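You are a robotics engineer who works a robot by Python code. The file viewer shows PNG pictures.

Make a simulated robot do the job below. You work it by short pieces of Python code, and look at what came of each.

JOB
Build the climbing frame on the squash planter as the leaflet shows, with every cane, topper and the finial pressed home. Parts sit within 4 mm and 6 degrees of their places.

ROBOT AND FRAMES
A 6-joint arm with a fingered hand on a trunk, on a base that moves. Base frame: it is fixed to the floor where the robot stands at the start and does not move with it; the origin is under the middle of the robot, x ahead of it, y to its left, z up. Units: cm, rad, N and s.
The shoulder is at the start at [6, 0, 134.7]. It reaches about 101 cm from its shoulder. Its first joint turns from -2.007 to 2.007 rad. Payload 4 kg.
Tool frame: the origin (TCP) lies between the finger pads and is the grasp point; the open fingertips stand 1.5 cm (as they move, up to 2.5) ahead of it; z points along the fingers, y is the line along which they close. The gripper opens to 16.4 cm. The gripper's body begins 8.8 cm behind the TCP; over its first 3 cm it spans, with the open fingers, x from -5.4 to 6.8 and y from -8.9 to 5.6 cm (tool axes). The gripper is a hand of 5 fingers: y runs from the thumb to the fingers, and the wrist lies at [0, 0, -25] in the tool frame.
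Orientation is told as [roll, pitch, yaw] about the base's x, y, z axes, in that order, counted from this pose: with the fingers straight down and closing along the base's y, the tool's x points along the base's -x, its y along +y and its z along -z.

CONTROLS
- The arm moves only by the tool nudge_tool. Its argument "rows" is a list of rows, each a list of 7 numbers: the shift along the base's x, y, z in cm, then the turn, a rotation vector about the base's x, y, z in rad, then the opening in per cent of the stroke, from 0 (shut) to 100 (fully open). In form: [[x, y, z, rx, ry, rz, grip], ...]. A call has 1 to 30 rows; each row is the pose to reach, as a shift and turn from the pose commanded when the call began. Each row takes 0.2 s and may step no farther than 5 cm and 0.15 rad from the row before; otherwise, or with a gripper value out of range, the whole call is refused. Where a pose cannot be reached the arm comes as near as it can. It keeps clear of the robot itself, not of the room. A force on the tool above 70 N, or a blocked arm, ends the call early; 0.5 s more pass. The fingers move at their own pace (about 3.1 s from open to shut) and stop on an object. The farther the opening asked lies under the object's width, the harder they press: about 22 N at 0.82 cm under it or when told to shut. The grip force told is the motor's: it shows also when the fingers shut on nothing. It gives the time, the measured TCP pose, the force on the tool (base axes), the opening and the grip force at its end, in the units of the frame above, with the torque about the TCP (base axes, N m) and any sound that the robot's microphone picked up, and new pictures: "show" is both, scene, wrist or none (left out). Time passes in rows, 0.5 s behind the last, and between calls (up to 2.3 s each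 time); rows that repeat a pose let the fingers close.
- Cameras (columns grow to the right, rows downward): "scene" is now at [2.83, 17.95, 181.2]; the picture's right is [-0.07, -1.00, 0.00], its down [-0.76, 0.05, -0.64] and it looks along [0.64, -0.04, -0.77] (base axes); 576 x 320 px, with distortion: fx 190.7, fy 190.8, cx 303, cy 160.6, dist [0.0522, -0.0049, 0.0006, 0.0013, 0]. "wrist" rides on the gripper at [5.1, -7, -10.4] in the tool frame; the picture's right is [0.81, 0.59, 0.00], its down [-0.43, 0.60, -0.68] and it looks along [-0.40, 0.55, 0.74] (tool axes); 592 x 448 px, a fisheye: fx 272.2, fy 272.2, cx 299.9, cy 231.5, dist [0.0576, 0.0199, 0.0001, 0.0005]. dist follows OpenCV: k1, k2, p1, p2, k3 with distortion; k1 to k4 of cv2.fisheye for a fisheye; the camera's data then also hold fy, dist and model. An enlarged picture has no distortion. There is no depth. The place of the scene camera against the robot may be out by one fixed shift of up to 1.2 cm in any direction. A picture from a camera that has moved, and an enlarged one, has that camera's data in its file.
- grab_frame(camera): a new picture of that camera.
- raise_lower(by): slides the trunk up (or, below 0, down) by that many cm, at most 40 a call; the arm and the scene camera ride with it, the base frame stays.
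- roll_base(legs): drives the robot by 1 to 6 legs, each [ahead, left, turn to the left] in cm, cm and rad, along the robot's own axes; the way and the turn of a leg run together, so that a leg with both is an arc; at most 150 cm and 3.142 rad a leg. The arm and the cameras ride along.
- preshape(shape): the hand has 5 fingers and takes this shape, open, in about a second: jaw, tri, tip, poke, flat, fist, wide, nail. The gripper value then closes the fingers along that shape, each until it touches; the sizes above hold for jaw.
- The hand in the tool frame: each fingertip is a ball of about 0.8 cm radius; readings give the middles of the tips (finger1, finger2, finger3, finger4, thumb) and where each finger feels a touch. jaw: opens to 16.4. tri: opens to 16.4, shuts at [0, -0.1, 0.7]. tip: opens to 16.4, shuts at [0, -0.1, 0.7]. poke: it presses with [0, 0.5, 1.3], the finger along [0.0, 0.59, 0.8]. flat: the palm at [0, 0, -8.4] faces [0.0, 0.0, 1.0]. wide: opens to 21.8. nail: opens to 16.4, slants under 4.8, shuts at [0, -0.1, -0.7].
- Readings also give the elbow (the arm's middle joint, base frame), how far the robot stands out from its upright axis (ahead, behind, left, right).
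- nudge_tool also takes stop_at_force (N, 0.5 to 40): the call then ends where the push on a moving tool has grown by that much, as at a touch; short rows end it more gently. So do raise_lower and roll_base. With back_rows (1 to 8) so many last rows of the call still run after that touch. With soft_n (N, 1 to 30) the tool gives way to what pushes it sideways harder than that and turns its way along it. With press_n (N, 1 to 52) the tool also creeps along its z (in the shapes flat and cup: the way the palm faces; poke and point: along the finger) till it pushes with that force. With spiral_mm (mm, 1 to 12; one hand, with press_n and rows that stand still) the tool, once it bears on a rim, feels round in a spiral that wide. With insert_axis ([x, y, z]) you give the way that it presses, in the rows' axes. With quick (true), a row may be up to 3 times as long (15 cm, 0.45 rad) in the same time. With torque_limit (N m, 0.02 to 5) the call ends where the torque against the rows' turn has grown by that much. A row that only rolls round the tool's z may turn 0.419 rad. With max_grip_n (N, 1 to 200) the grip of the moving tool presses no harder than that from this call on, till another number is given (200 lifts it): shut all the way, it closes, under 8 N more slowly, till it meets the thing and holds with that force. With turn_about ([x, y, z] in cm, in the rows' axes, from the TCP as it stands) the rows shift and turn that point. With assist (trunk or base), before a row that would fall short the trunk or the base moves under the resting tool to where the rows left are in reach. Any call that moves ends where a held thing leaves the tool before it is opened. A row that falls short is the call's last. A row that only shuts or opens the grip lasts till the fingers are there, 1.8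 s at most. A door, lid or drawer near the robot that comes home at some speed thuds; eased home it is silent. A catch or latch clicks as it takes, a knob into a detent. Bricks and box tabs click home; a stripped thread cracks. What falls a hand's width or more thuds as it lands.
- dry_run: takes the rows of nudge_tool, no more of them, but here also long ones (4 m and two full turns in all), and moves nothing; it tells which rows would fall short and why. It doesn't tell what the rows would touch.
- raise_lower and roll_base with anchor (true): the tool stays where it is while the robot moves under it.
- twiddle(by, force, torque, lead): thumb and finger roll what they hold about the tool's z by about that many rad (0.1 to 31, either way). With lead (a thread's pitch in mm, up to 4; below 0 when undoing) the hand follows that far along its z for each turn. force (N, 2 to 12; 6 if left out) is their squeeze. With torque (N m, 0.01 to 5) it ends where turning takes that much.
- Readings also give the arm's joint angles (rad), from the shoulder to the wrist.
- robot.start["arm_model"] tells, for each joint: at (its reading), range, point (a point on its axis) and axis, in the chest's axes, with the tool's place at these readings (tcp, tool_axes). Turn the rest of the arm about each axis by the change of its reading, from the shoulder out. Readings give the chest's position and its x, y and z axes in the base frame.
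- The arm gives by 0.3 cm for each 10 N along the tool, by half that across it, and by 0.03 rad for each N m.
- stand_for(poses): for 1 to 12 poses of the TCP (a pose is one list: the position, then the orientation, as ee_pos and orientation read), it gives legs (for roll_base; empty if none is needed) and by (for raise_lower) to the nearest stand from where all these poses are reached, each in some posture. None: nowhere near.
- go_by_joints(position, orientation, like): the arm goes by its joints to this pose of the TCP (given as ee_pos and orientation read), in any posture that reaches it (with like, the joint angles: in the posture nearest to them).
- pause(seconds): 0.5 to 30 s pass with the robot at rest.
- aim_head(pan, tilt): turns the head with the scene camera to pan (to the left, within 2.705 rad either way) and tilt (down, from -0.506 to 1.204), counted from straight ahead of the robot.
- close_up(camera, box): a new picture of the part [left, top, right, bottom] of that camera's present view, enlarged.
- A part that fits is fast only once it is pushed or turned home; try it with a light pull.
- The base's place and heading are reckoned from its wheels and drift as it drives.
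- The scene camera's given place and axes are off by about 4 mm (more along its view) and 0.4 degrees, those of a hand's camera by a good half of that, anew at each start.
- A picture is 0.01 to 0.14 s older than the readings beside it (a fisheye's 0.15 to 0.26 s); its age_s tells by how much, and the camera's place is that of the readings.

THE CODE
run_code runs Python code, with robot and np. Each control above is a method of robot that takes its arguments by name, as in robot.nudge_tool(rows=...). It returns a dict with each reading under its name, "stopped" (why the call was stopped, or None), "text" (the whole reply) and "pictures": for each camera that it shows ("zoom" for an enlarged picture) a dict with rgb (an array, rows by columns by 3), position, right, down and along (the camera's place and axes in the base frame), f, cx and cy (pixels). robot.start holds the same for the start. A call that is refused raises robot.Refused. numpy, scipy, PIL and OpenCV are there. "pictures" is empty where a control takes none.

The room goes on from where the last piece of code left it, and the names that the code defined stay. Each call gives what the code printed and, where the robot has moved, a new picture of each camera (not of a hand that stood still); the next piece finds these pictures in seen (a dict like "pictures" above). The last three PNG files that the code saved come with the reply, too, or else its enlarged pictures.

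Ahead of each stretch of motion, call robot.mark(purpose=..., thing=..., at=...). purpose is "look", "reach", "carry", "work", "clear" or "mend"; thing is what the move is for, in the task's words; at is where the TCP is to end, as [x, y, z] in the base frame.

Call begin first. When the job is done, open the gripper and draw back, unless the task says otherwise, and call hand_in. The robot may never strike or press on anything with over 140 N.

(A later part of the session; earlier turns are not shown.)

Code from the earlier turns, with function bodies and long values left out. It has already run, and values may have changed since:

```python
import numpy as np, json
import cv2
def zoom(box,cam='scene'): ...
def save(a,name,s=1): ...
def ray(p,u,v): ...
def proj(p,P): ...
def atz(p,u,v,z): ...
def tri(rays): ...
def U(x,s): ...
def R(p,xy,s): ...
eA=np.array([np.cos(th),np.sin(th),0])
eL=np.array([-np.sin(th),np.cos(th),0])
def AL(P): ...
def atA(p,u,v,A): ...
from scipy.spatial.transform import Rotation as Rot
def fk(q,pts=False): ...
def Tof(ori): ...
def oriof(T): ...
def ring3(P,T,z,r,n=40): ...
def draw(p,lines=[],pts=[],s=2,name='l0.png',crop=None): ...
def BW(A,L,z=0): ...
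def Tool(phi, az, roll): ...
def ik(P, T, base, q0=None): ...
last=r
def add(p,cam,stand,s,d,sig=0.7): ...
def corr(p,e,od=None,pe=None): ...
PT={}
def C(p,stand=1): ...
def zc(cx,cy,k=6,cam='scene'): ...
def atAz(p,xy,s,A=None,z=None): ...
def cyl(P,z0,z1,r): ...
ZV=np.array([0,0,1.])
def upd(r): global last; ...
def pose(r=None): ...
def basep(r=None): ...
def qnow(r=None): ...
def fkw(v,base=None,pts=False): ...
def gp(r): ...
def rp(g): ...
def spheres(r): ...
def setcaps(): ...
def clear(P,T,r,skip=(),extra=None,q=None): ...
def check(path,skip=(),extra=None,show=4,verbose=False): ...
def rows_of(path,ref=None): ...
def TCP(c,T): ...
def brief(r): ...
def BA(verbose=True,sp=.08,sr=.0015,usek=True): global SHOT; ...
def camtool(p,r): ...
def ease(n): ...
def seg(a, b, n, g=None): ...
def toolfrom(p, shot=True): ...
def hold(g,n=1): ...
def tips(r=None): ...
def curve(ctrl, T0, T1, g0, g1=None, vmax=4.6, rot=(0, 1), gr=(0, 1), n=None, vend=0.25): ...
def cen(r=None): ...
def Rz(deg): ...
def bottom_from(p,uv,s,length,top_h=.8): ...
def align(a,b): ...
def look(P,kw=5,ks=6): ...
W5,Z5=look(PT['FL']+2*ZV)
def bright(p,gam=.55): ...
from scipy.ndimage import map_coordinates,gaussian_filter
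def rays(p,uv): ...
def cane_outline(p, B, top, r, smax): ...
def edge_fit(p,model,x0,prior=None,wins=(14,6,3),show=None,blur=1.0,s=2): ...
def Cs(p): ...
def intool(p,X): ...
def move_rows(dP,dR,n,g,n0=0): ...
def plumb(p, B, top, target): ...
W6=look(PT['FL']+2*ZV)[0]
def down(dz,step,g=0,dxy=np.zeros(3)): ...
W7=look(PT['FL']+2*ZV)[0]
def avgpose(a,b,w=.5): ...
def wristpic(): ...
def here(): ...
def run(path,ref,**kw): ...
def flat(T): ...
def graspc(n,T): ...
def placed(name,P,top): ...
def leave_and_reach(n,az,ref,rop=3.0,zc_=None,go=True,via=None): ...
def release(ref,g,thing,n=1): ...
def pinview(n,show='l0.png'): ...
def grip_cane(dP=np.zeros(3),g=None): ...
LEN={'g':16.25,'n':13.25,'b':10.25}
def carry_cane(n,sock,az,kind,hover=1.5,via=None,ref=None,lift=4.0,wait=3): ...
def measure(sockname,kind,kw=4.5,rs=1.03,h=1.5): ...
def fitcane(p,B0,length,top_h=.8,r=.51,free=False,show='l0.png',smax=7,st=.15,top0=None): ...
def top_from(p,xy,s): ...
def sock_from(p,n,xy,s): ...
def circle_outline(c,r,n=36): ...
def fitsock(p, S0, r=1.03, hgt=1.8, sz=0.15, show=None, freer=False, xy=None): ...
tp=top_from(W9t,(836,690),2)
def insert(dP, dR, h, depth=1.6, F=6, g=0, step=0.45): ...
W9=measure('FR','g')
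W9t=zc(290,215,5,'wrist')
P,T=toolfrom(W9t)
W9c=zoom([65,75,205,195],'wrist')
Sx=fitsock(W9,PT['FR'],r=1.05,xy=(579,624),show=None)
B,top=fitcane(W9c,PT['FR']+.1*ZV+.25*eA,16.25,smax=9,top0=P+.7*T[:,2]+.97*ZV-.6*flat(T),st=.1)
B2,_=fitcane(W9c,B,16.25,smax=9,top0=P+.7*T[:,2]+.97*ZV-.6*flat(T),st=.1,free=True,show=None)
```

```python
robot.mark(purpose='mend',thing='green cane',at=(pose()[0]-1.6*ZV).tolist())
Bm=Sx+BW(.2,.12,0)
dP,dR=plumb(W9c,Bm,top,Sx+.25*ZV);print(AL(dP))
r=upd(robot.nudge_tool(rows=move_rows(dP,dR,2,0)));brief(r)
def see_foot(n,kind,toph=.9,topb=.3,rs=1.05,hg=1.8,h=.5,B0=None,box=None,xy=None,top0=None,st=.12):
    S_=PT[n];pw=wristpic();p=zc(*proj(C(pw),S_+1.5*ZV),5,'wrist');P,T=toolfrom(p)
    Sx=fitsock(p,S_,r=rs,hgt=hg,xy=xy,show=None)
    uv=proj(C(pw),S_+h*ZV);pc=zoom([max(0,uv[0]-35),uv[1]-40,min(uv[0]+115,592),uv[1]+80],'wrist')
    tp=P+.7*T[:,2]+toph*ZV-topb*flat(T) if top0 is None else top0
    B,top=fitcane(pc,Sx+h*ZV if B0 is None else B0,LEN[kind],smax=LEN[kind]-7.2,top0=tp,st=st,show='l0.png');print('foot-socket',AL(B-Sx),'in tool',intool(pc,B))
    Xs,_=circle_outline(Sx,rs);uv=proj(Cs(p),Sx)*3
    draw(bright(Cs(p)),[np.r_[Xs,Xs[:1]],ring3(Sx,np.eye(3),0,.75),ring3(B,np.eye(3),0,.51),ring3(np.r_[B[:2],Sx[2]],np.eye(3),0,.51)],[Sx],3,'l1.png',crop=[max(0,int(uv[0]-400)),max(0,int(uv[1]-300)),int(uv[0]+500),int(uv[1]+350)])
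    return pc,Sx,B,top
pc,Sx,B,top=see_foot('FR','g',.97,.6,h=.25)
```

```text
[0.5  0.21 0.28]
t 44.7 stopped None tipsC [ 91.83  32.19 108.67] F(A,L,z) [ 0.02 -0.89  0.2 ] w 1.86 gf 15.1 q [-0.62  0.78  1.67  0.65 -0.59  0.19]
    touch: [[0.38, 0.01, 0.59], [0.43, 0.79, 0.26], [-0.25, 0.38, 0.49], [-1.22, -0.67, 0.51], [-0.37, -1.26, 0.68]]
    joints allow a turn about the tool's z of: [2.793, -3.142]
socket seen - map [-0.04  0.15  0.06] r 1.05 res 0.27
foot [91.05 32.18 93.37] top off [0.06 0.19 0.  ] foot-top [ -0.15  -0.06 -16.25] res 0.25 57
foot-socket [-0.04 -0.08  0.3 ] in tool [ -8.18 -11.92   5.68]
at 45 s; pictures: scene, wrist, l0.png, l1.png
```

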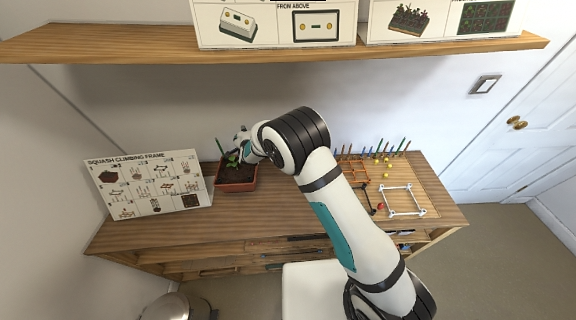

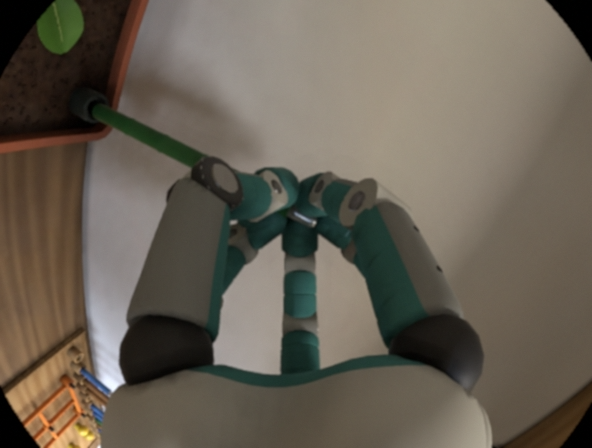

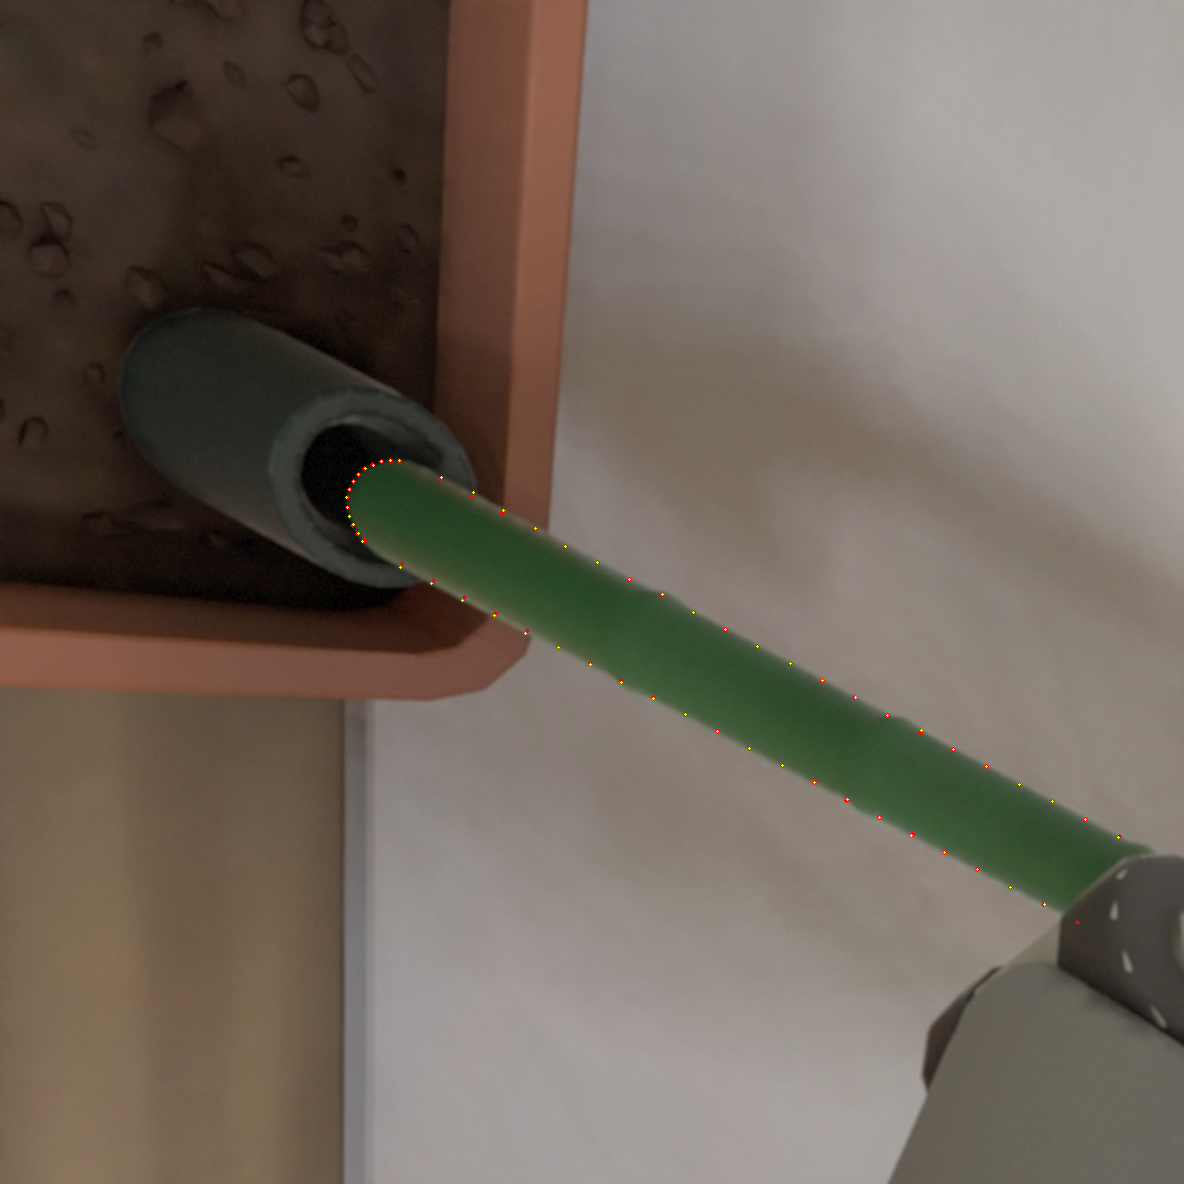

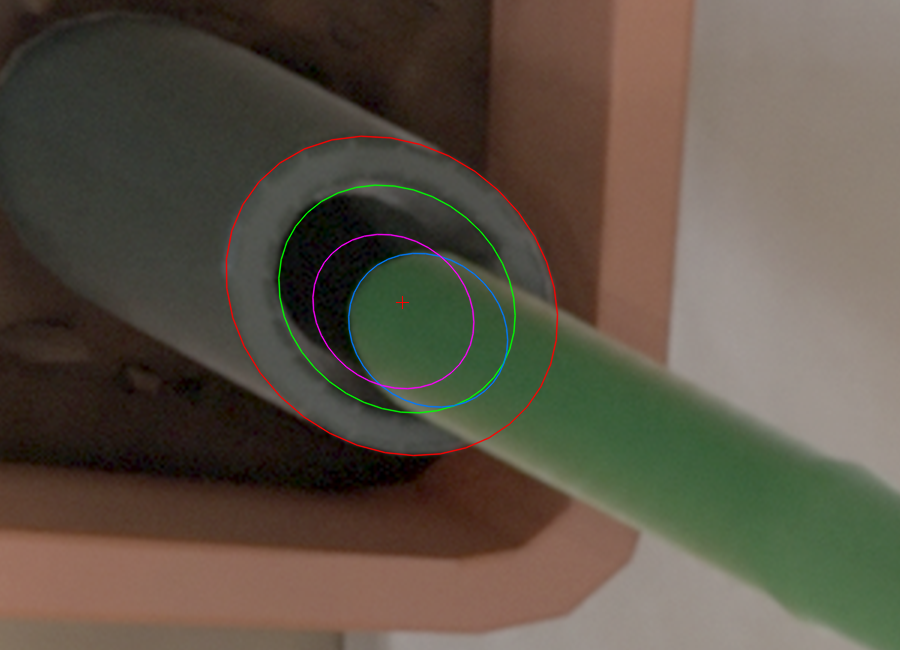

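```python
robot.mark(purpose='work',thing='green cane',at=(pose()[0]-1.9*ZV).tolist())
ok=insert(BW(.03,.06,-.2),np.eye(3),.1);tips()
W9=measure('FR','g')
```

```text
t 46.9 stopped stopped in row 8: the force on the tool changed by as much as was asked; the commanded pose now lies on the row's line, as far along as the tool got tipsC [ 91.77  32.21 106.56] F(A,L,z) [-1.73  1.49 -0.1 ] w 1.85 gf 20.3 q [-0.62  0.83  1.66  0.62 -0.61  0.22]
    touch: [[0.38, 0.01, 0.53], [0.51, 0.79, 0.3], [-0.19, 0.33, 0.42], [-1.12, -0.69, 0.6], [-0.35, -1.15, 0.52]]
    joints allow a turn about the tool's z of: [2.793, -3.142]
    heard: snap
    stopped in row 8: the force on the tool changed by as much as was asked; the commanded pose now lies on the row's line, as far along as the tool got
depth about 1.81
r [0.82 1.38 0.92 1.67 1.45] rel(A,L,z) [array([-0.26,  0.76,  0.19]), array([0.19, 0.05, 1.4 ]), array([ 0.24, -0.85,  0.26]), array([-0.36, -1.19, -1.14]), array([-0.8 ,  0.7 , -1.01])]
at 47 s; pictures: scene, wrist, l1.png
```

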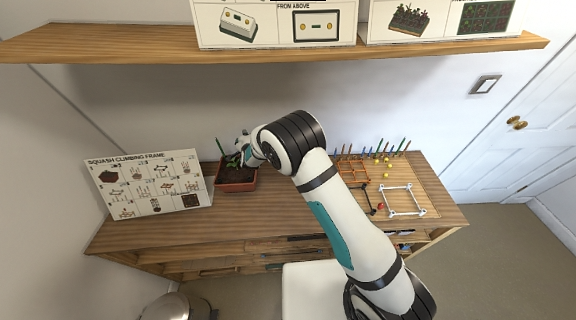

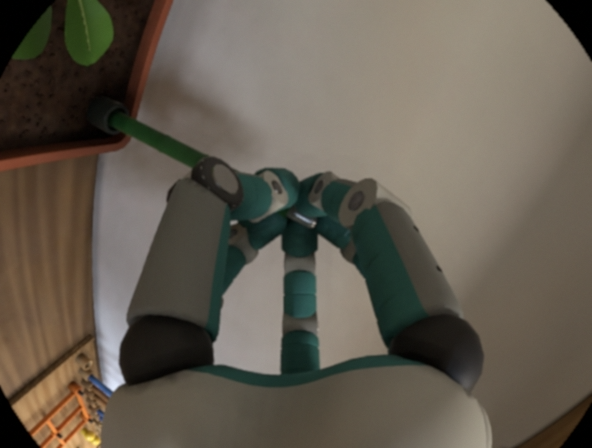

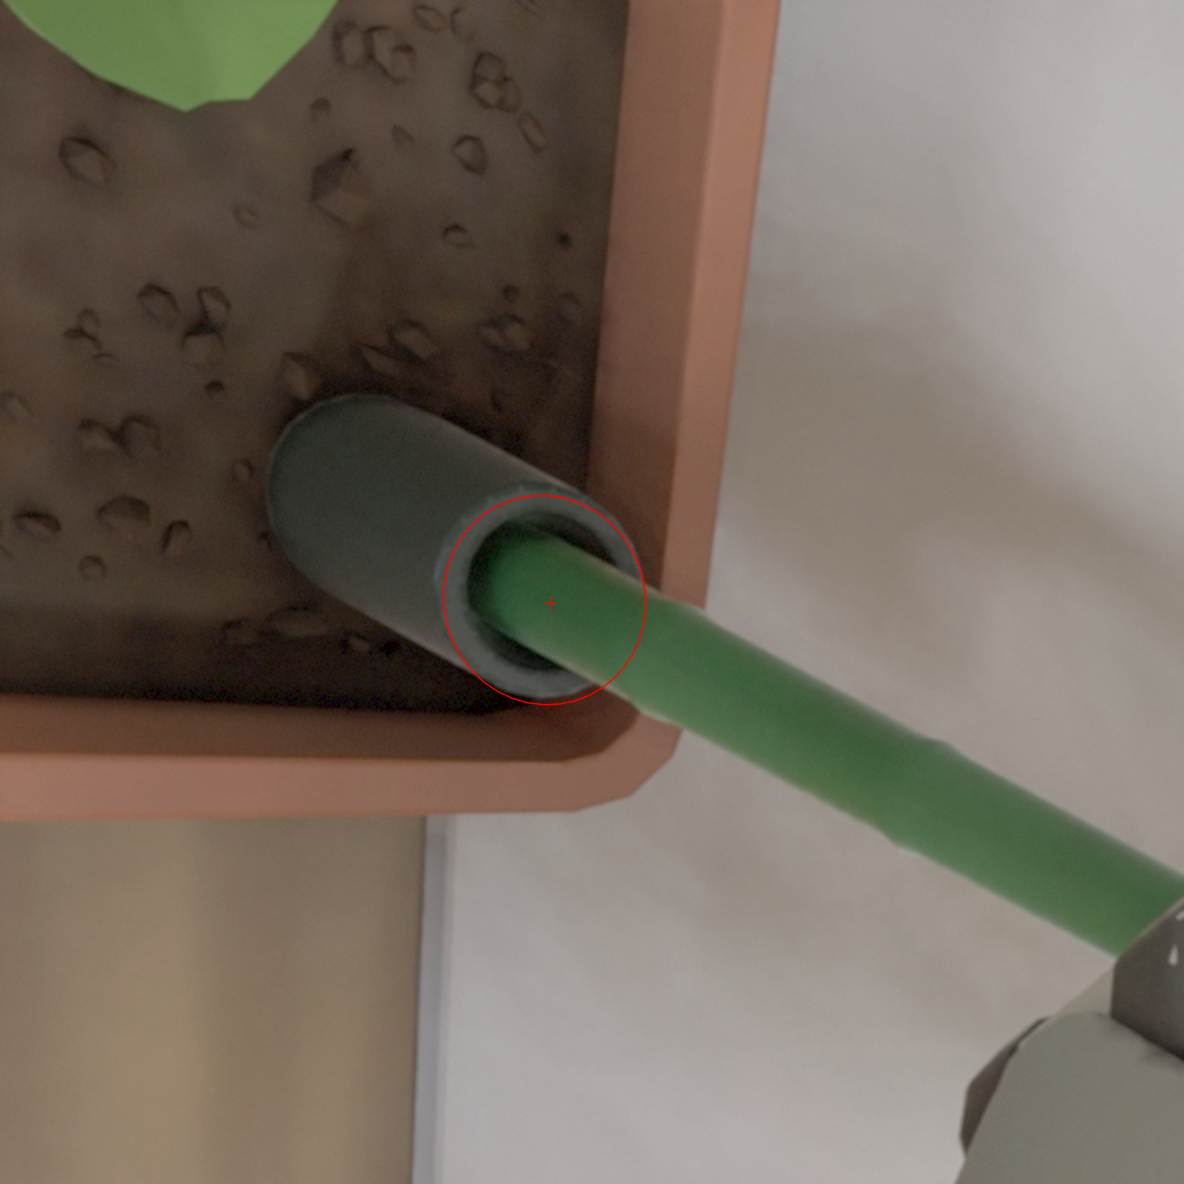

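```python
def pull(d=.4,g=0):
    z0=cen()[2];r=upd(robot.nudge_tool(rows=down(-d,d/2,g)));print('pull: Fz',r['contact_force'][2],'rose',round(cen()[2]-z0,2),[l for l in r['text'].split('\n') if 'heard' in l]);return r['contact_force'][2]<-2.5
PHI=7
def graspc(n,T): return PT[n]-1.0*ZV-.05*flat(T)
def leave_and_reach(n,az,ref,rop=3.0,zc_=None,via=None,back=5):
    P,T=ref;c0=P+.7*T[:,2];T1=Tool(PHI,az,54);cg=graspc(n,T1);g=gp(rop);h0=flat(T);h1=flat(T1)
    zc_=zc_ or max(c0[2]+1,cg[2]+6)
    ctrl=[c0,c0-back*h0+1*ZV]+(via or [BW(min(84,AL(c0)[0]-4),AL(c0)[1]-14,zc_)])+[np.r_[(cg-9*h1)[:2],cg[2]+2.5],cg-4*h1,cg]
    path=curve(ctrl,T,T1,g,rot=(.08,.85),vend=.15)
    Q=check(path,skip=(n,));return path
if pull():
    release(here(),gp(3.0),'green cane');placed('gFR',PT['FR'],107.6)
    ref=here();ref=(ref[0]+.25*ZV,ref[1]);path=leave_and_reach('c8',-10,ref)
    robot.mark(purpose='reach',thing='green cane',at=path[-1][0].tolist())
    run(path,ref);W8=pinview('c8');print(AL(graspc('c8',path[-1][1])))
```

```text
pull: Fz -5.3 rose 0.05 []
t 49.9 stopped None tipsC [ 91.77  32.2  106.54] F(A,L,z) [-0.88 -0.69 -0.4 ] w 4.44 gf 0.0 q [-0.62  0.82  1.66  0.62 -0.6   0.21]
    mean force: [-0.35, 0.26, 0.57]
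    joints allow a turn about the tool's z of: [2.793, -3.142]
rows 21 max dq 0.12 ik err 0.0 min|q5| 0.62 q end [ 0.55  1.12  1.61 -0.42 -1.07  0.79] clear [('c9', (1.0, 20)), ('gFR', (1.2, 0)), ('c7', (2.2, 20)), ('wall', (3.5, 20))]
t 55.1 stopped None tipsC [ 93.5  -39.01  98.28] F(A,L,z) [-0.04 -0.09  0.  ] w 4.44 gf 0.0 q [ 0.55  1.11  1.62 -0.42 -1.07  0.8 ]
    joints allow a turn about the tool's z of: [2.094, -3.665]
[ 93.42 -39.01  98.16]
at 55 s; pictures: scene, wrist, l0.png
```

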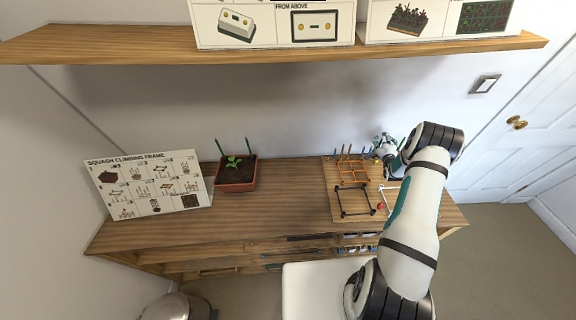

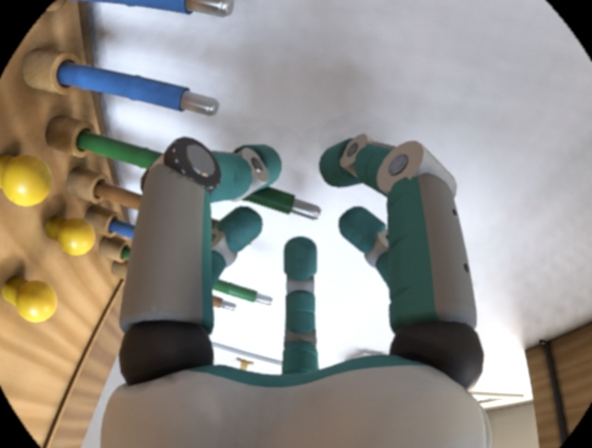

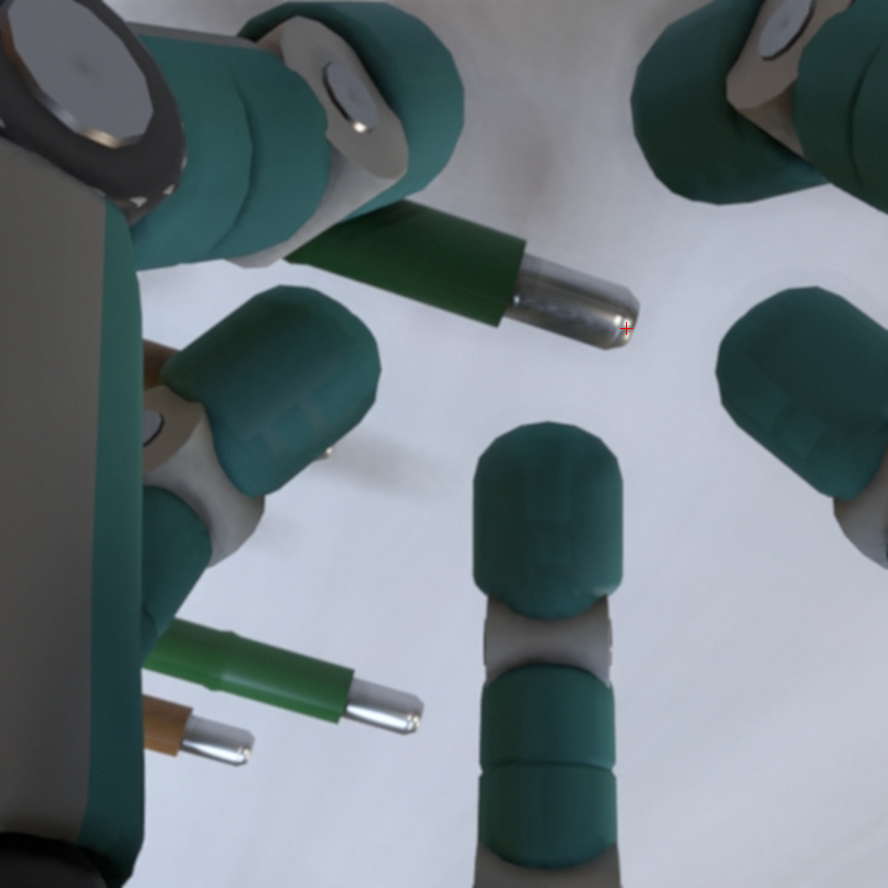

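```python
top_from(W8,(635,327),1.5)
def grip_cane(dP=np.zeros(3),g=None,n=5):
    rows=[]
    if np.linalg.norm(dP)>.1: rows.append([float(x) for x in np.r_[dP,0,0,0,g if g is not None else gp(3.0)]])
    else: dP=np.zeros(3)
    rows+=[[float(x) for x in np.r_[dP,0,0,0,0]]]*n
    r=upd(robot.nudge_tool(rows=rows));brief(r);tips();return r['gripper_force']
ref=here();S_=PT['NL']
path,ref=carry_cane('c8',S_,18,'g',hover=1.3,via=[BW(76,15,112),BW(73,36,113),np.r_[S_[:2],113]-2*eL],ref=ref,wait=0)
gf=grip_cane()
if gf>10:
    robot.mark(purpose='carry',thing='green cane',at=(path[-1][0]-3*ZV).tolist())
    run(path,ref);tips()
    W9t=zc(290,215,5,'wrist');P,T=toolfrom(W9t);draw(bright(Cs(W9t)),[],[P+.7*T[:,2],P+.7*T[:,2]+.8*ZV],1.5,'l2.png')
    W9=measure('NL','g')
```

```text
top from tips centre [ 0.21 -0.04  1.09]
rows 23 max dq 0.2 ik err 0.0 min|q5| 1.01 q end [-1.    0.87  1.69  0.82 -1.02  0.21] clear [('plant', (0.9, 20)), ('planter', (1.0, 22)), ('c7', (2.7, 0)), ('c9', (4.0, 0)), ('c6', (4.5, 2))]
t 57.2 stopped None tipsC [ 93.63 -39.01  98.51] F(A,L,z) [-1.04  0.61  4.1 ] w 1.83 gf 21.8 q [ 0.55  1.11  1.62 -0.42 -1.07  0.8 ]
    mean force: [0.02, -0.05, 0.72]
    touch: [[0.39, -0.19, 0.64], [0.47, 0.64, 0.52], [-0.39, 0.32, 0.67], [-0.97, -0.26, 0.62], [-0.29, -1.4, 0.7]]
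    joints allow a turn about the tool's z of: [2.094, -3.665]
r [0.97 1.31 0.83 1.4  1.67] rel(A,L,z) [array([0.15, 0.95, 0.08]), array([-0.11,  0.04,  1.33]), array([-0.17, -0.81,  0.07]), array([-0.69, -0.9 , -0.92]), array([-0.17,  1.03, -1.32])]
t 63.7 stopped None tipsC [ 77.12  46.85 109.85] F(A,L,z) [-0.19  0.53 -0.5 ] w 1.73 gf 22.1 q [-0.99  0.87  1.7   0.82 -1.03  0.22]
    touch: [[0.41, -0.18, 0.61], [0.27, 0.44, 0.48], [-0.25, 0.19, 0.58], [-1.02, -0.71, 1.0], [-0.24, -1.27, 0.66]]
    joints allow a turn about the tool's z of: [2.793, -3.142]
r [0.87 0.91 0.8  1.51 1.55] rel(A,L,z) [array([-0.36,  0.78,  0.16]), array([-0.23, -0.06,  0.95]), array([ 0.13, -0.8 ,  0.01]), array([-0.21, -0.91, -1.24]), array([-0.61,  0.77, -1.22])]
at 64 s; pictures: scene, wrist, l2.png, l1.png
```

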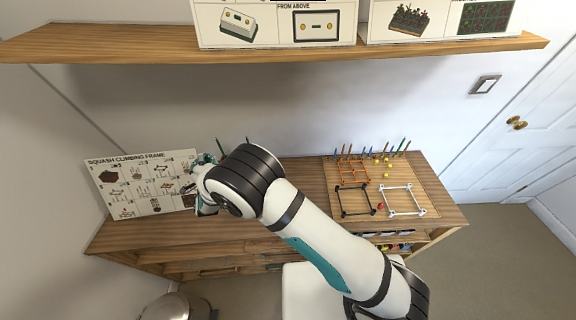

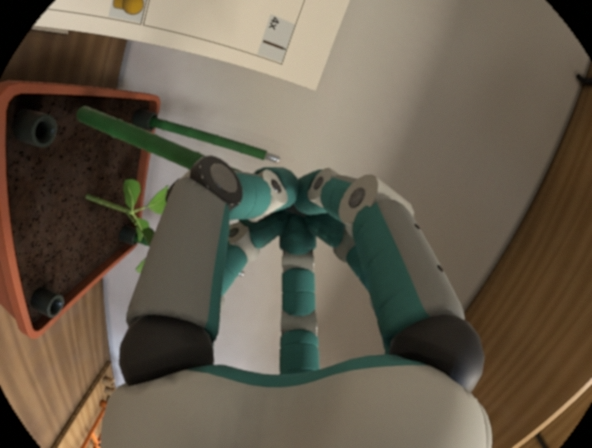

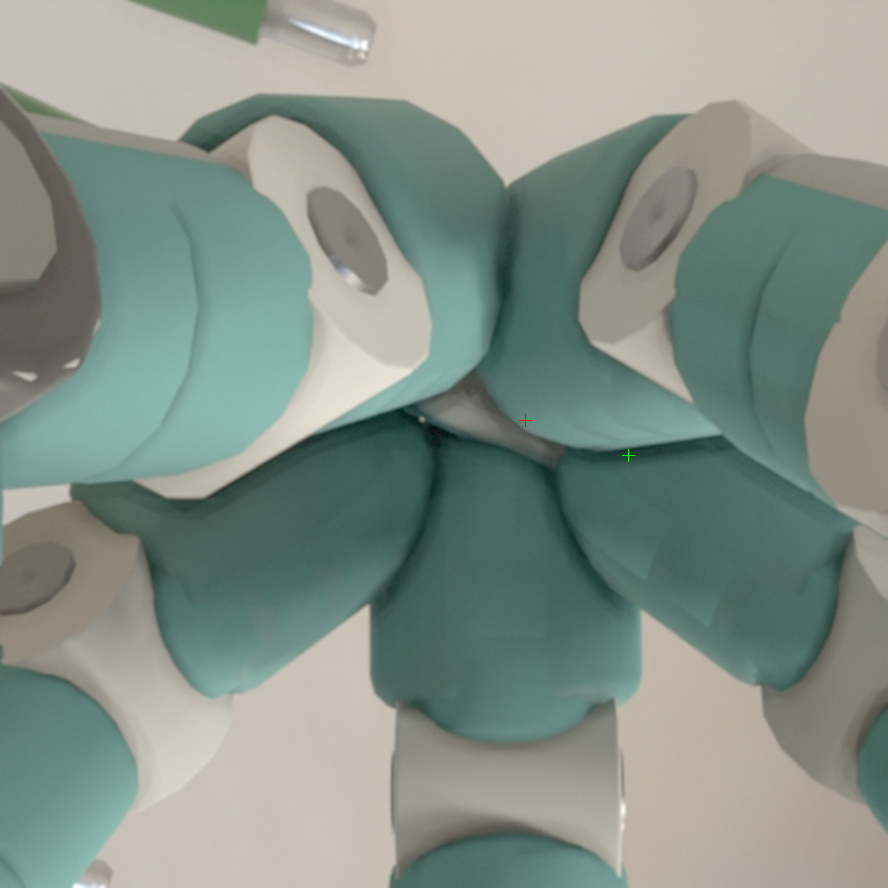

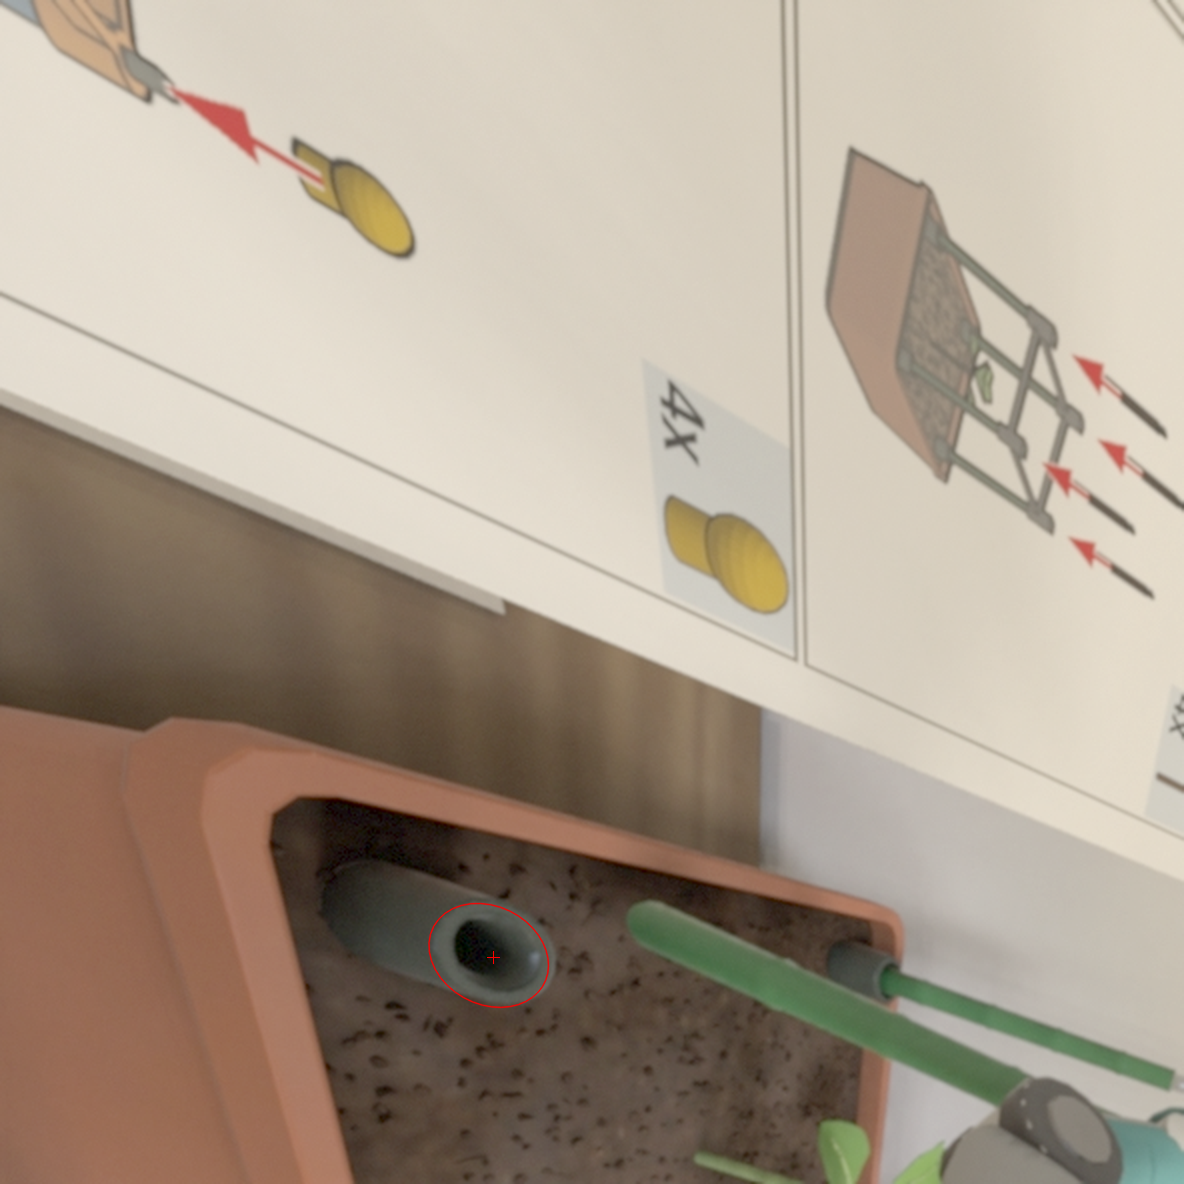

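```python
def zw(uv,w=100):
    # enlarged wrist view round uv, kept inside the picture
    l=max(0,uv[0]-w/2);return zoom([l,max(0,uv[1]-w/2),min(592,uv[0]+w/2),uv[1]+w/2],'wrist')
def see_foot(n,kind,toph=.9,topb=.3,rs=1.05,hg=1.8,h=.5,fxy=None,xy=None,st=.12,smax=None):
    S_=PT[n];pw=wristpic();us=proj(C(pw),S_);p=zw(us+[5,0],64);P,T=toolfrom(p)
    Sx=fitsock(p,S_,r=rs,hgt=hg,xy=xy,show=None) if xy is not None else findsock(p,S_,rs,hg)
    tp=P+.7*T[:,2]+toph*ZV-topb*flat(T)
    if fxy is None: fxy=findfoot(pw,kind)
    o,d=ray(C(pw),*fxy);b=(o-tp)@d;B0=o+d*(-b+np.sqrt(b*b-((o-tp)@(o-tp)-LEN[kind]**2)))
    pc=zoom([max(0,fxy[0]-25),fxy[1]-35,max(fxy[0]+60,205),fxy[1]+75],'wrist')
    sm=smax or {'g':9,'n':6,'b':3}[kind]
    fitcane(pc,B0,LEN[kind],smax=sm,top0=tp,st=st,show=None,free=True)
    B,top=fitcane(pc,B0,LEN[kind],smax=sm,top0=tp,st=st,show='l0.png');print('foot-socket',AL(B-Sx),'in tool',intool(pc,B))
    Xs,_=circle_outline(Sx,rs)
    draw(bright(Cs(p)),[np.r_[Xs,Xs[:1]],ring3(Sx,np.eye(3),0,.75),ring3(B,np.eye(3),0,.51),ring3(np.r_[B[:2],Sx[2]],np.eye(3),0,.51)],[Sx],1.5,'l1.png')
    return pc,Sx,B,top
def findsock(p,S_,rs,hg):
    # coarse search of the rim's outline, then the fine fit
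    q=Cs(p);im=np.stack([gaussian_filter((p['rgb'][...,c]/255.)**.6,1.5) for c in range(3)],-1)
    gy,gx=np.gradient(im,axis=(0,1));X,N=circle_outline(S_,rs,48);v=S_-q['position'];n=np.cross(ZV,v);n/=np.linalg.norm(n)
    X=np.r_[X,[S_-ZV*t+sg*n*rs for sg in(1,-1) for t in np.linspace(.2,hg-.1,8)]];N=np.r_[N,[sg*n for sg in(1,-1) for t in range(8)]]
    uv=proj(q,X);n2=proj(q,X+.01*N)-uv;n2/=np.linalg.norm(n2,axis=1)[:,None];m=int(.7*q['f']/(v@q['along']));best=(-1,0)
    for dx in range(-m,m+1,2):
        for dy in range(-m,m+1,2):
            i=np.clip(np.round(uv[:,1]+dy).astype(int),0,im.shape[0]-1);j=np.clip(np.round(uv[:,0]+dx).astype(int),0,im.shape[1]-1)
            sc=np.sqrt(np.linalg.norm(gx[i,j]*n2[:,:1]+gy[i,j]*n2[:,1:],axis=1)).mean()
            if sc>best[0]: best=(sc,(dx,dy))
    c=proj(q,S_)+best[1]
    return fitsock(p,S_,r=rs,hgt=hg,xy=(c+.5)*2-.5)
def findfoot(pw,kind,seed=None):
    im=cv2.GaussianBlur(pw['rgb'].astype(np.float32),(0,0),.8);s_=im.sum(-1)+1;r_,g_,b_=[im[...,i]/s_ for i in range(3)]
    m={'g':(g_-np.maximum(r_,b_))>.07,'b':(b_-r_)>.16,'n':(r_-b_)>.24}[kind]
    n,lab=cv2.connectedComponents(m.astype(np.uint8));m[:, 190:]=0
    sub=lab[140:175,160:178];l=np.bincount(sub[sub>0]).argmax();ys,xs=np.nonzero((lab==l)&m)
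    k=xs<xs.min()+9;f=np.array([xs.min()+5.,ys[k].mean()]);print('foot px',f);return f
pc,Sx,B,top=see_foot('NL','g',.5,.15,fxy=(82,114))
```

```text
socket seen - map [0.07 0.1  0.05] r 1.05 res 0.26
foot [77.81 48.29 95.48] top off [0.02 0.13 0.  ] foot-top [  0.94   1.3  -14.79] res 0.41 56
foot [78.88 48.06 94.54] top off [-2.03  0.75  0.  ] foot-top [  4.05   0.46 -15.73] res 0.7 58
foot-socket [1.83 1.25 1.48] in tool [ -8.31 -12.36   4.57]
at 64 s; pictures: l0.png, l1.png
```

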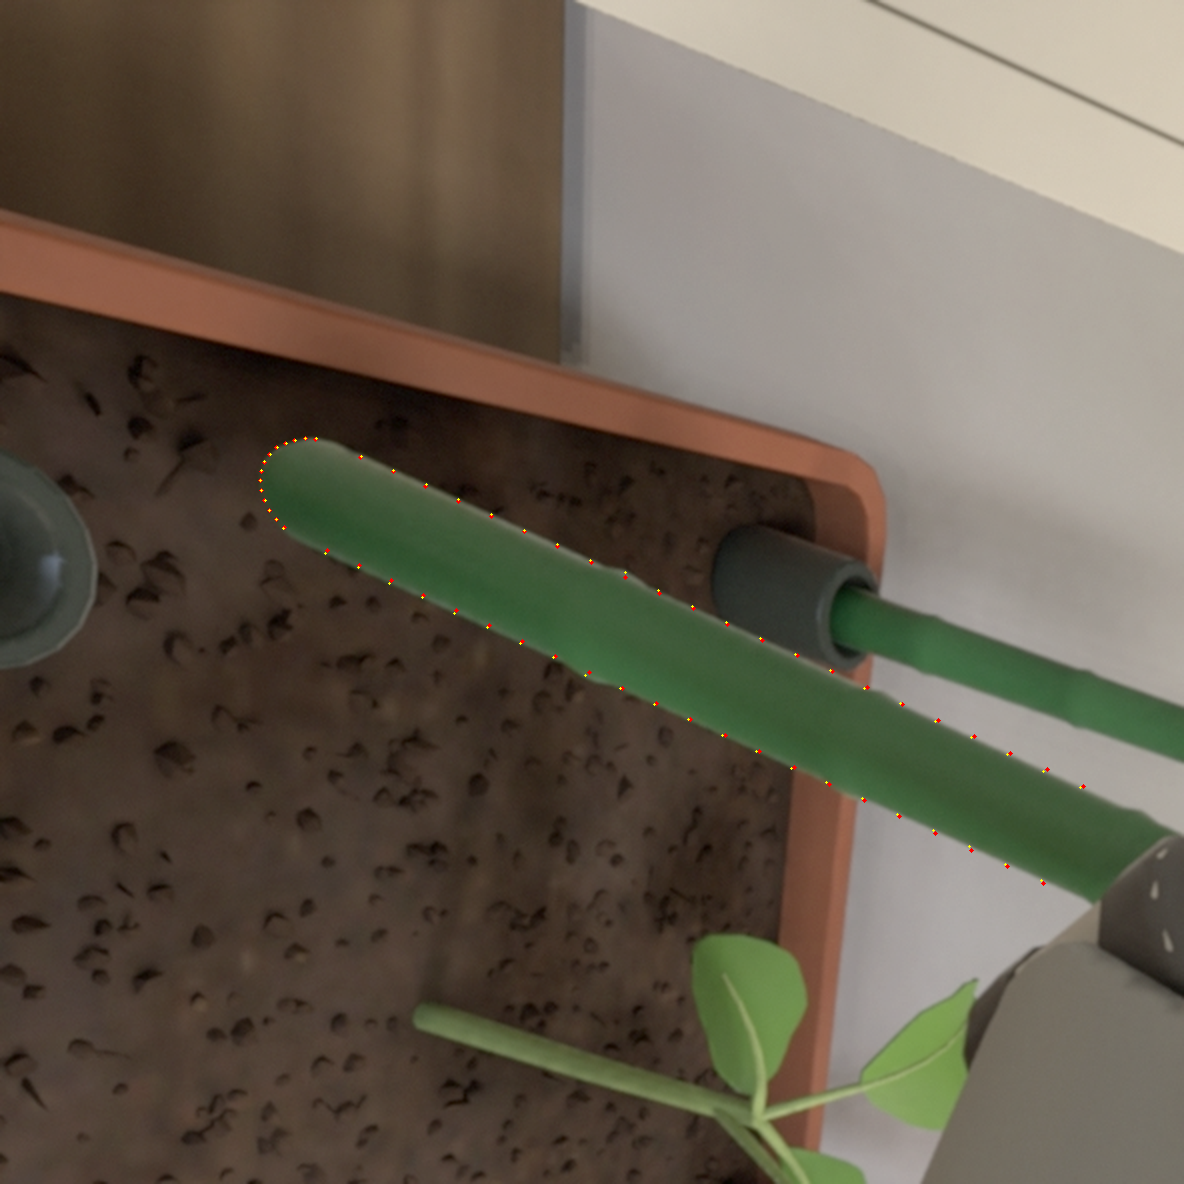

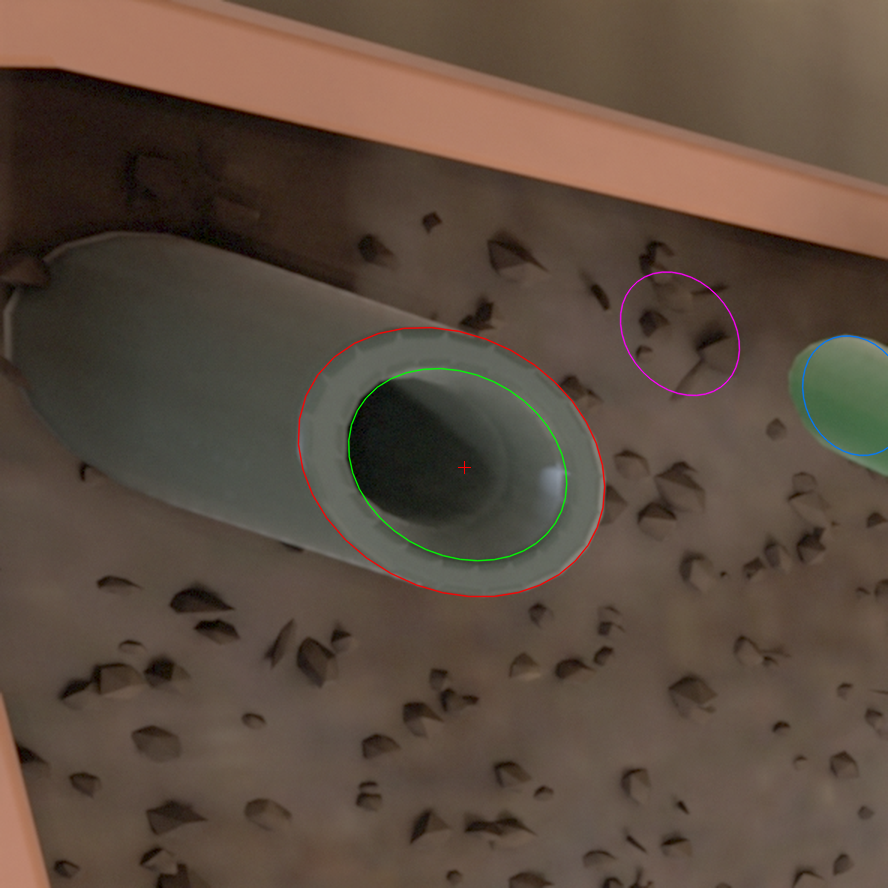

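```python
def fitcane(p,B0,length,top0,r=.51,show='l0.png',smax=7,st=.1,free=False):
    q=Cs(p);top=top0;P,T=toolfrom(p);fw=flat(T);lf=np.cross(ZV,fw)
    m=lambda x:cane_outline(q,x[:3],top+x[3]*fw+x[4]*lf,x[5],smax)
    pr=lambda x:np.r_[x[3]/st,x[4]/.03,(x[5]-r)/.05,(np.linalg.norm(x[:3]-top-x[3]*fw-x[4]*lf)-length)/.005]
    x,e,n=edge_fit(q,m,np.r_[B0,0,0,r],pr,show=show);tp=top+x[3]*fw+x[4]*lf
    print('foot',AL(x[:3]),'top off fw,lf',x[3:5],'r',x[5].round(3),'foot-top',AL(x[:3]-tp),'res',round(e,2),n);return x[:3],tp
def see_foot(n,kind,toph=None,topb=.2,rs=1.05,hg=1.8,fxy=None,xy=None,st=.15,smax=None):
    S_=PT[n];pw=wristpic();us=proj(C(pw),S_);p=zw(us+[5,0],70);P,T=toolfrom(p)
    if toph is None: toph=np.linalg.norm(last['fingertips'][1][:2])-.42
    Sx=fitsock(p,S_,r=rs,hgt=hg,xy=xy,show=None) if xy is not None else findsock(p,S_,rs,hg)
    tp=P+.7*T[:,2]+toph*ZV-topb*flat(T)
    if fxy is None: fxy=findfoot(pw,kind)
    o,d=ray(C(pw),*fxy);b=(o-tp)@d;B0=o+d*(-b+np.sqrt(b*b-((o-tp)@(o-tp)-LEN[kind]**2)))
    pc=zoom([max(0,fxy[0]-25),fxy[1]-35,max(fxy[0]+60,205),fxy[1]+75],'wrist')
    sm=smax or {'g':9,'n':6,'b':3}[kind]
    B,top=fitcane(pc,B0,LEN[kind],tp,smax=sm,st=st,show='l0.png');print('toph',round(toph,2),'foot-socket',AL(B-Sx),'in tool',intool(pc,B))
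    Xs,_=circle_outline(Sx,rs)
    draw(bright(Cs(p)),[np.r_[Xs,Xs[:1]],ring3(Sx,np.eye(3),0,.75),ring3(B,np.eye(3),0,.51),ring3(np.r_[B[:2],Sx[2]],np.eye(3),0,.51)],[Sx],1.2,'l1.png')
    return pc,Sx,B,top
pc,Sx,B,top=see_foot('NL','g',.5,.15,fxy=(82,114))
ax=(top-B)/np.linalg.norm(top-B)
draw(bright(Cs(W9t)),[ring3(top-1.4*ax,align(ZV,ax),0,.51),ring3(top,align(ZV,ax),0,.37)],[top],2,'l2.png',crop=[300,350,1000,850])
```

```text
socket seen - map [0.06 0.1  0.07] r 1.05 res 0.26
foot [79.25 47.98 94.2 ] top off fw,lf [ 0.22 -0.  ] r 0.551 foot-top [  2.18   1.06 -16.07] res 0.49 58
toph 0.5 foot-socket [2.21 1.17 1.13] in tool [ -8.64 -12.49   4.93]
at 64 s; pictures: l0.png, l1.png, l2.png
```

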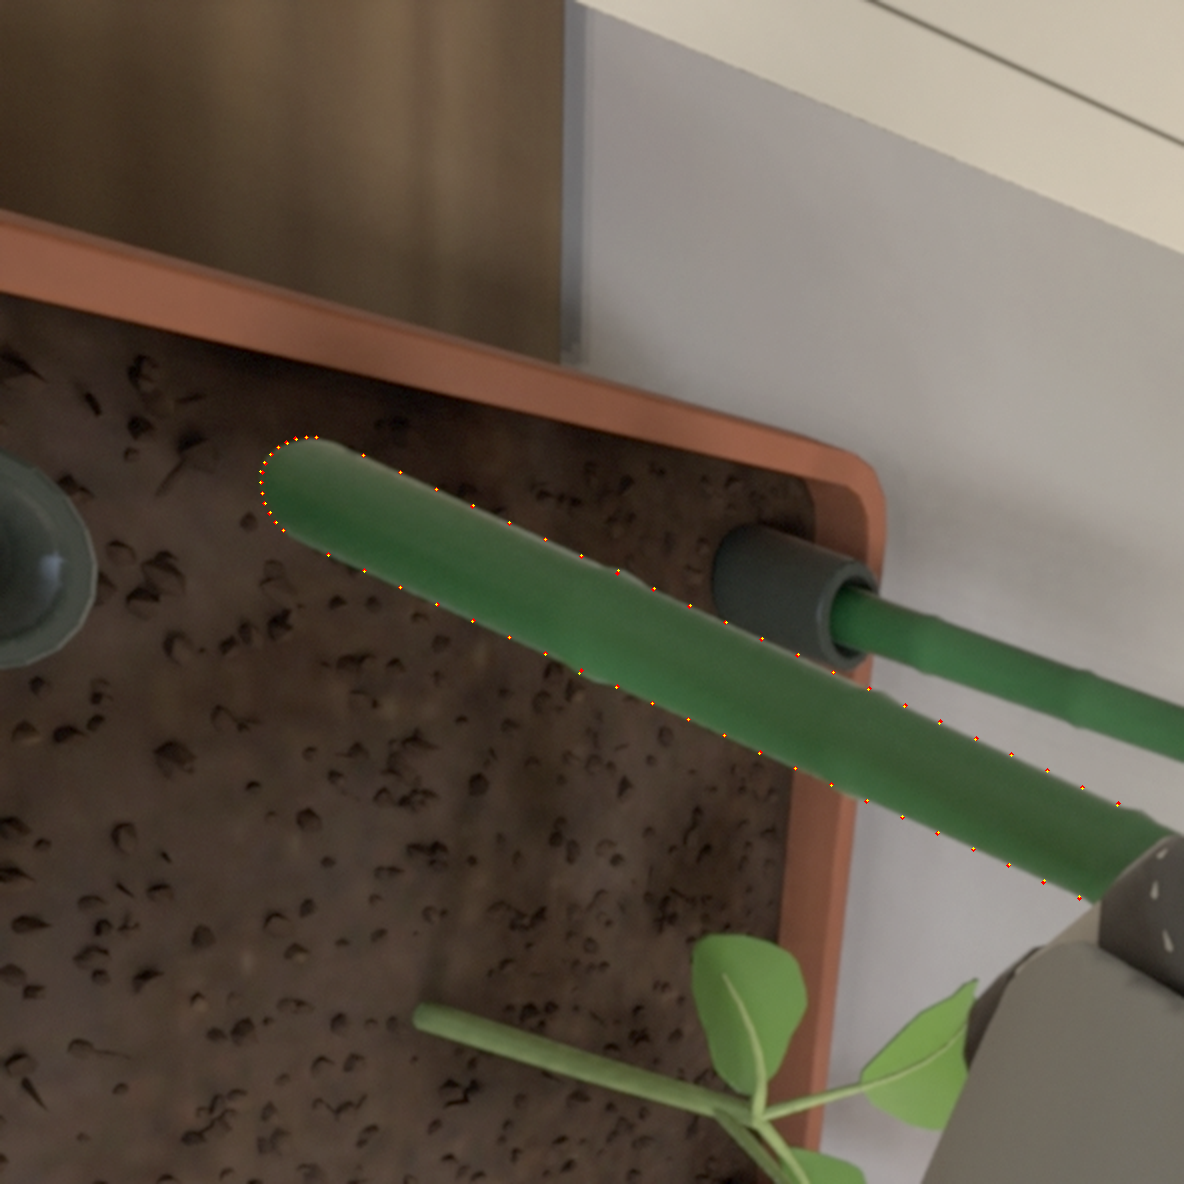

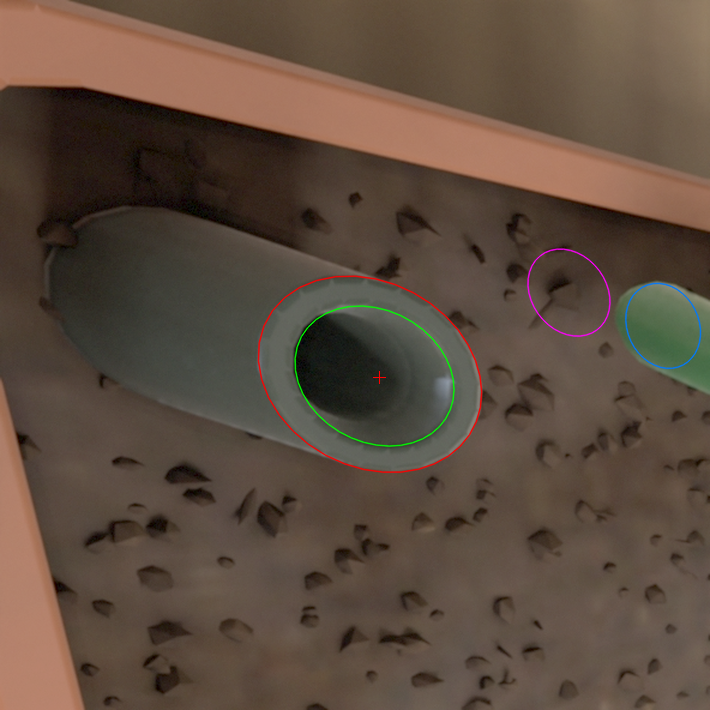

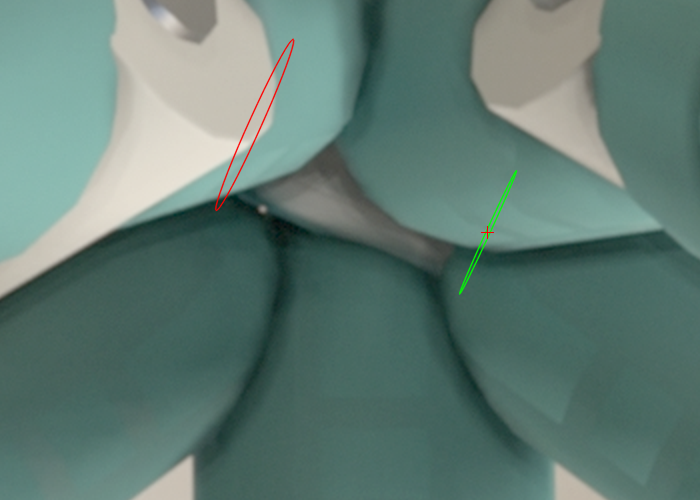

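```python
pc,Sx,B,top=see_foot('NL','g',.6,.15,fxy=(82,114))
dP,dR=plumb(pc,B,top,Sx+.45*ZV);print(AL(dP))
r=upd(robot.nudge_tool(rows=move_rows(dP,dR,3,0)));brief(r);tips()
pc,Sx,B,top=see_foot('NL','g',.6,.15,fxy=(82,114))
```

```text
socket seen - map [0.06 0.1  0.07] r 1.05 res 0.26
foot [79.15 48.   94.29] top off fw,lf [0.21 0.  ] r 0.55 foot-top [  2.09   1.08 -16.08] res 0.34 58
toph 0.6 foot-socket [2.12 1.19 1.21] in tool [ -8.56 -12.45   4.84]
[-0.08 -0.14 -0.48]
t 64.7 stopped None tipsC [ 76.87  46.78 109.19] F(A,L,z) [0.49 0.32 0.3 ] w 1.73 gf 21.9 q [-0.99  0.81  1.7   0.92 -0.87  0.1 ]
    touch: [[0.4, -0.27, 0.52], [0.37, 0.45, 0.48], [-0.35, 0.16, 0.56], [-1.04, -0.72, 1.0], [-0.31, -1.28, 0.76]]
    joints allow a turn about the tool's z of: [2.793, -2.967]
r [0.87 0.91 0.8  1.48 1.55] rel(A,L,z) [array([-0.34,  0.79,  0.16]), array([-0.1 ,  0.01,  0.97]), array([ 0.14, -0.8 ,  0.05]), array([-0.19, -0.95, -1.14]), array([-0.76,  0.69, -1.18])]
socket seen - map [-0.18  0.04 -0.12] r 1.05 res 0.5
foot [76.97 46.77 93.42] top off fw,lf [0.31 0.01] r 0.553 foot-top [ -0.1    0.09 -16.25] res 0.26 58
toph 0.6 foot-socket [0.18 0.02 0.52] in tool [ -8.52 -12.47   4.81]
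at 65 s; pictures: scene, wrist, l0.png, l1.png
```

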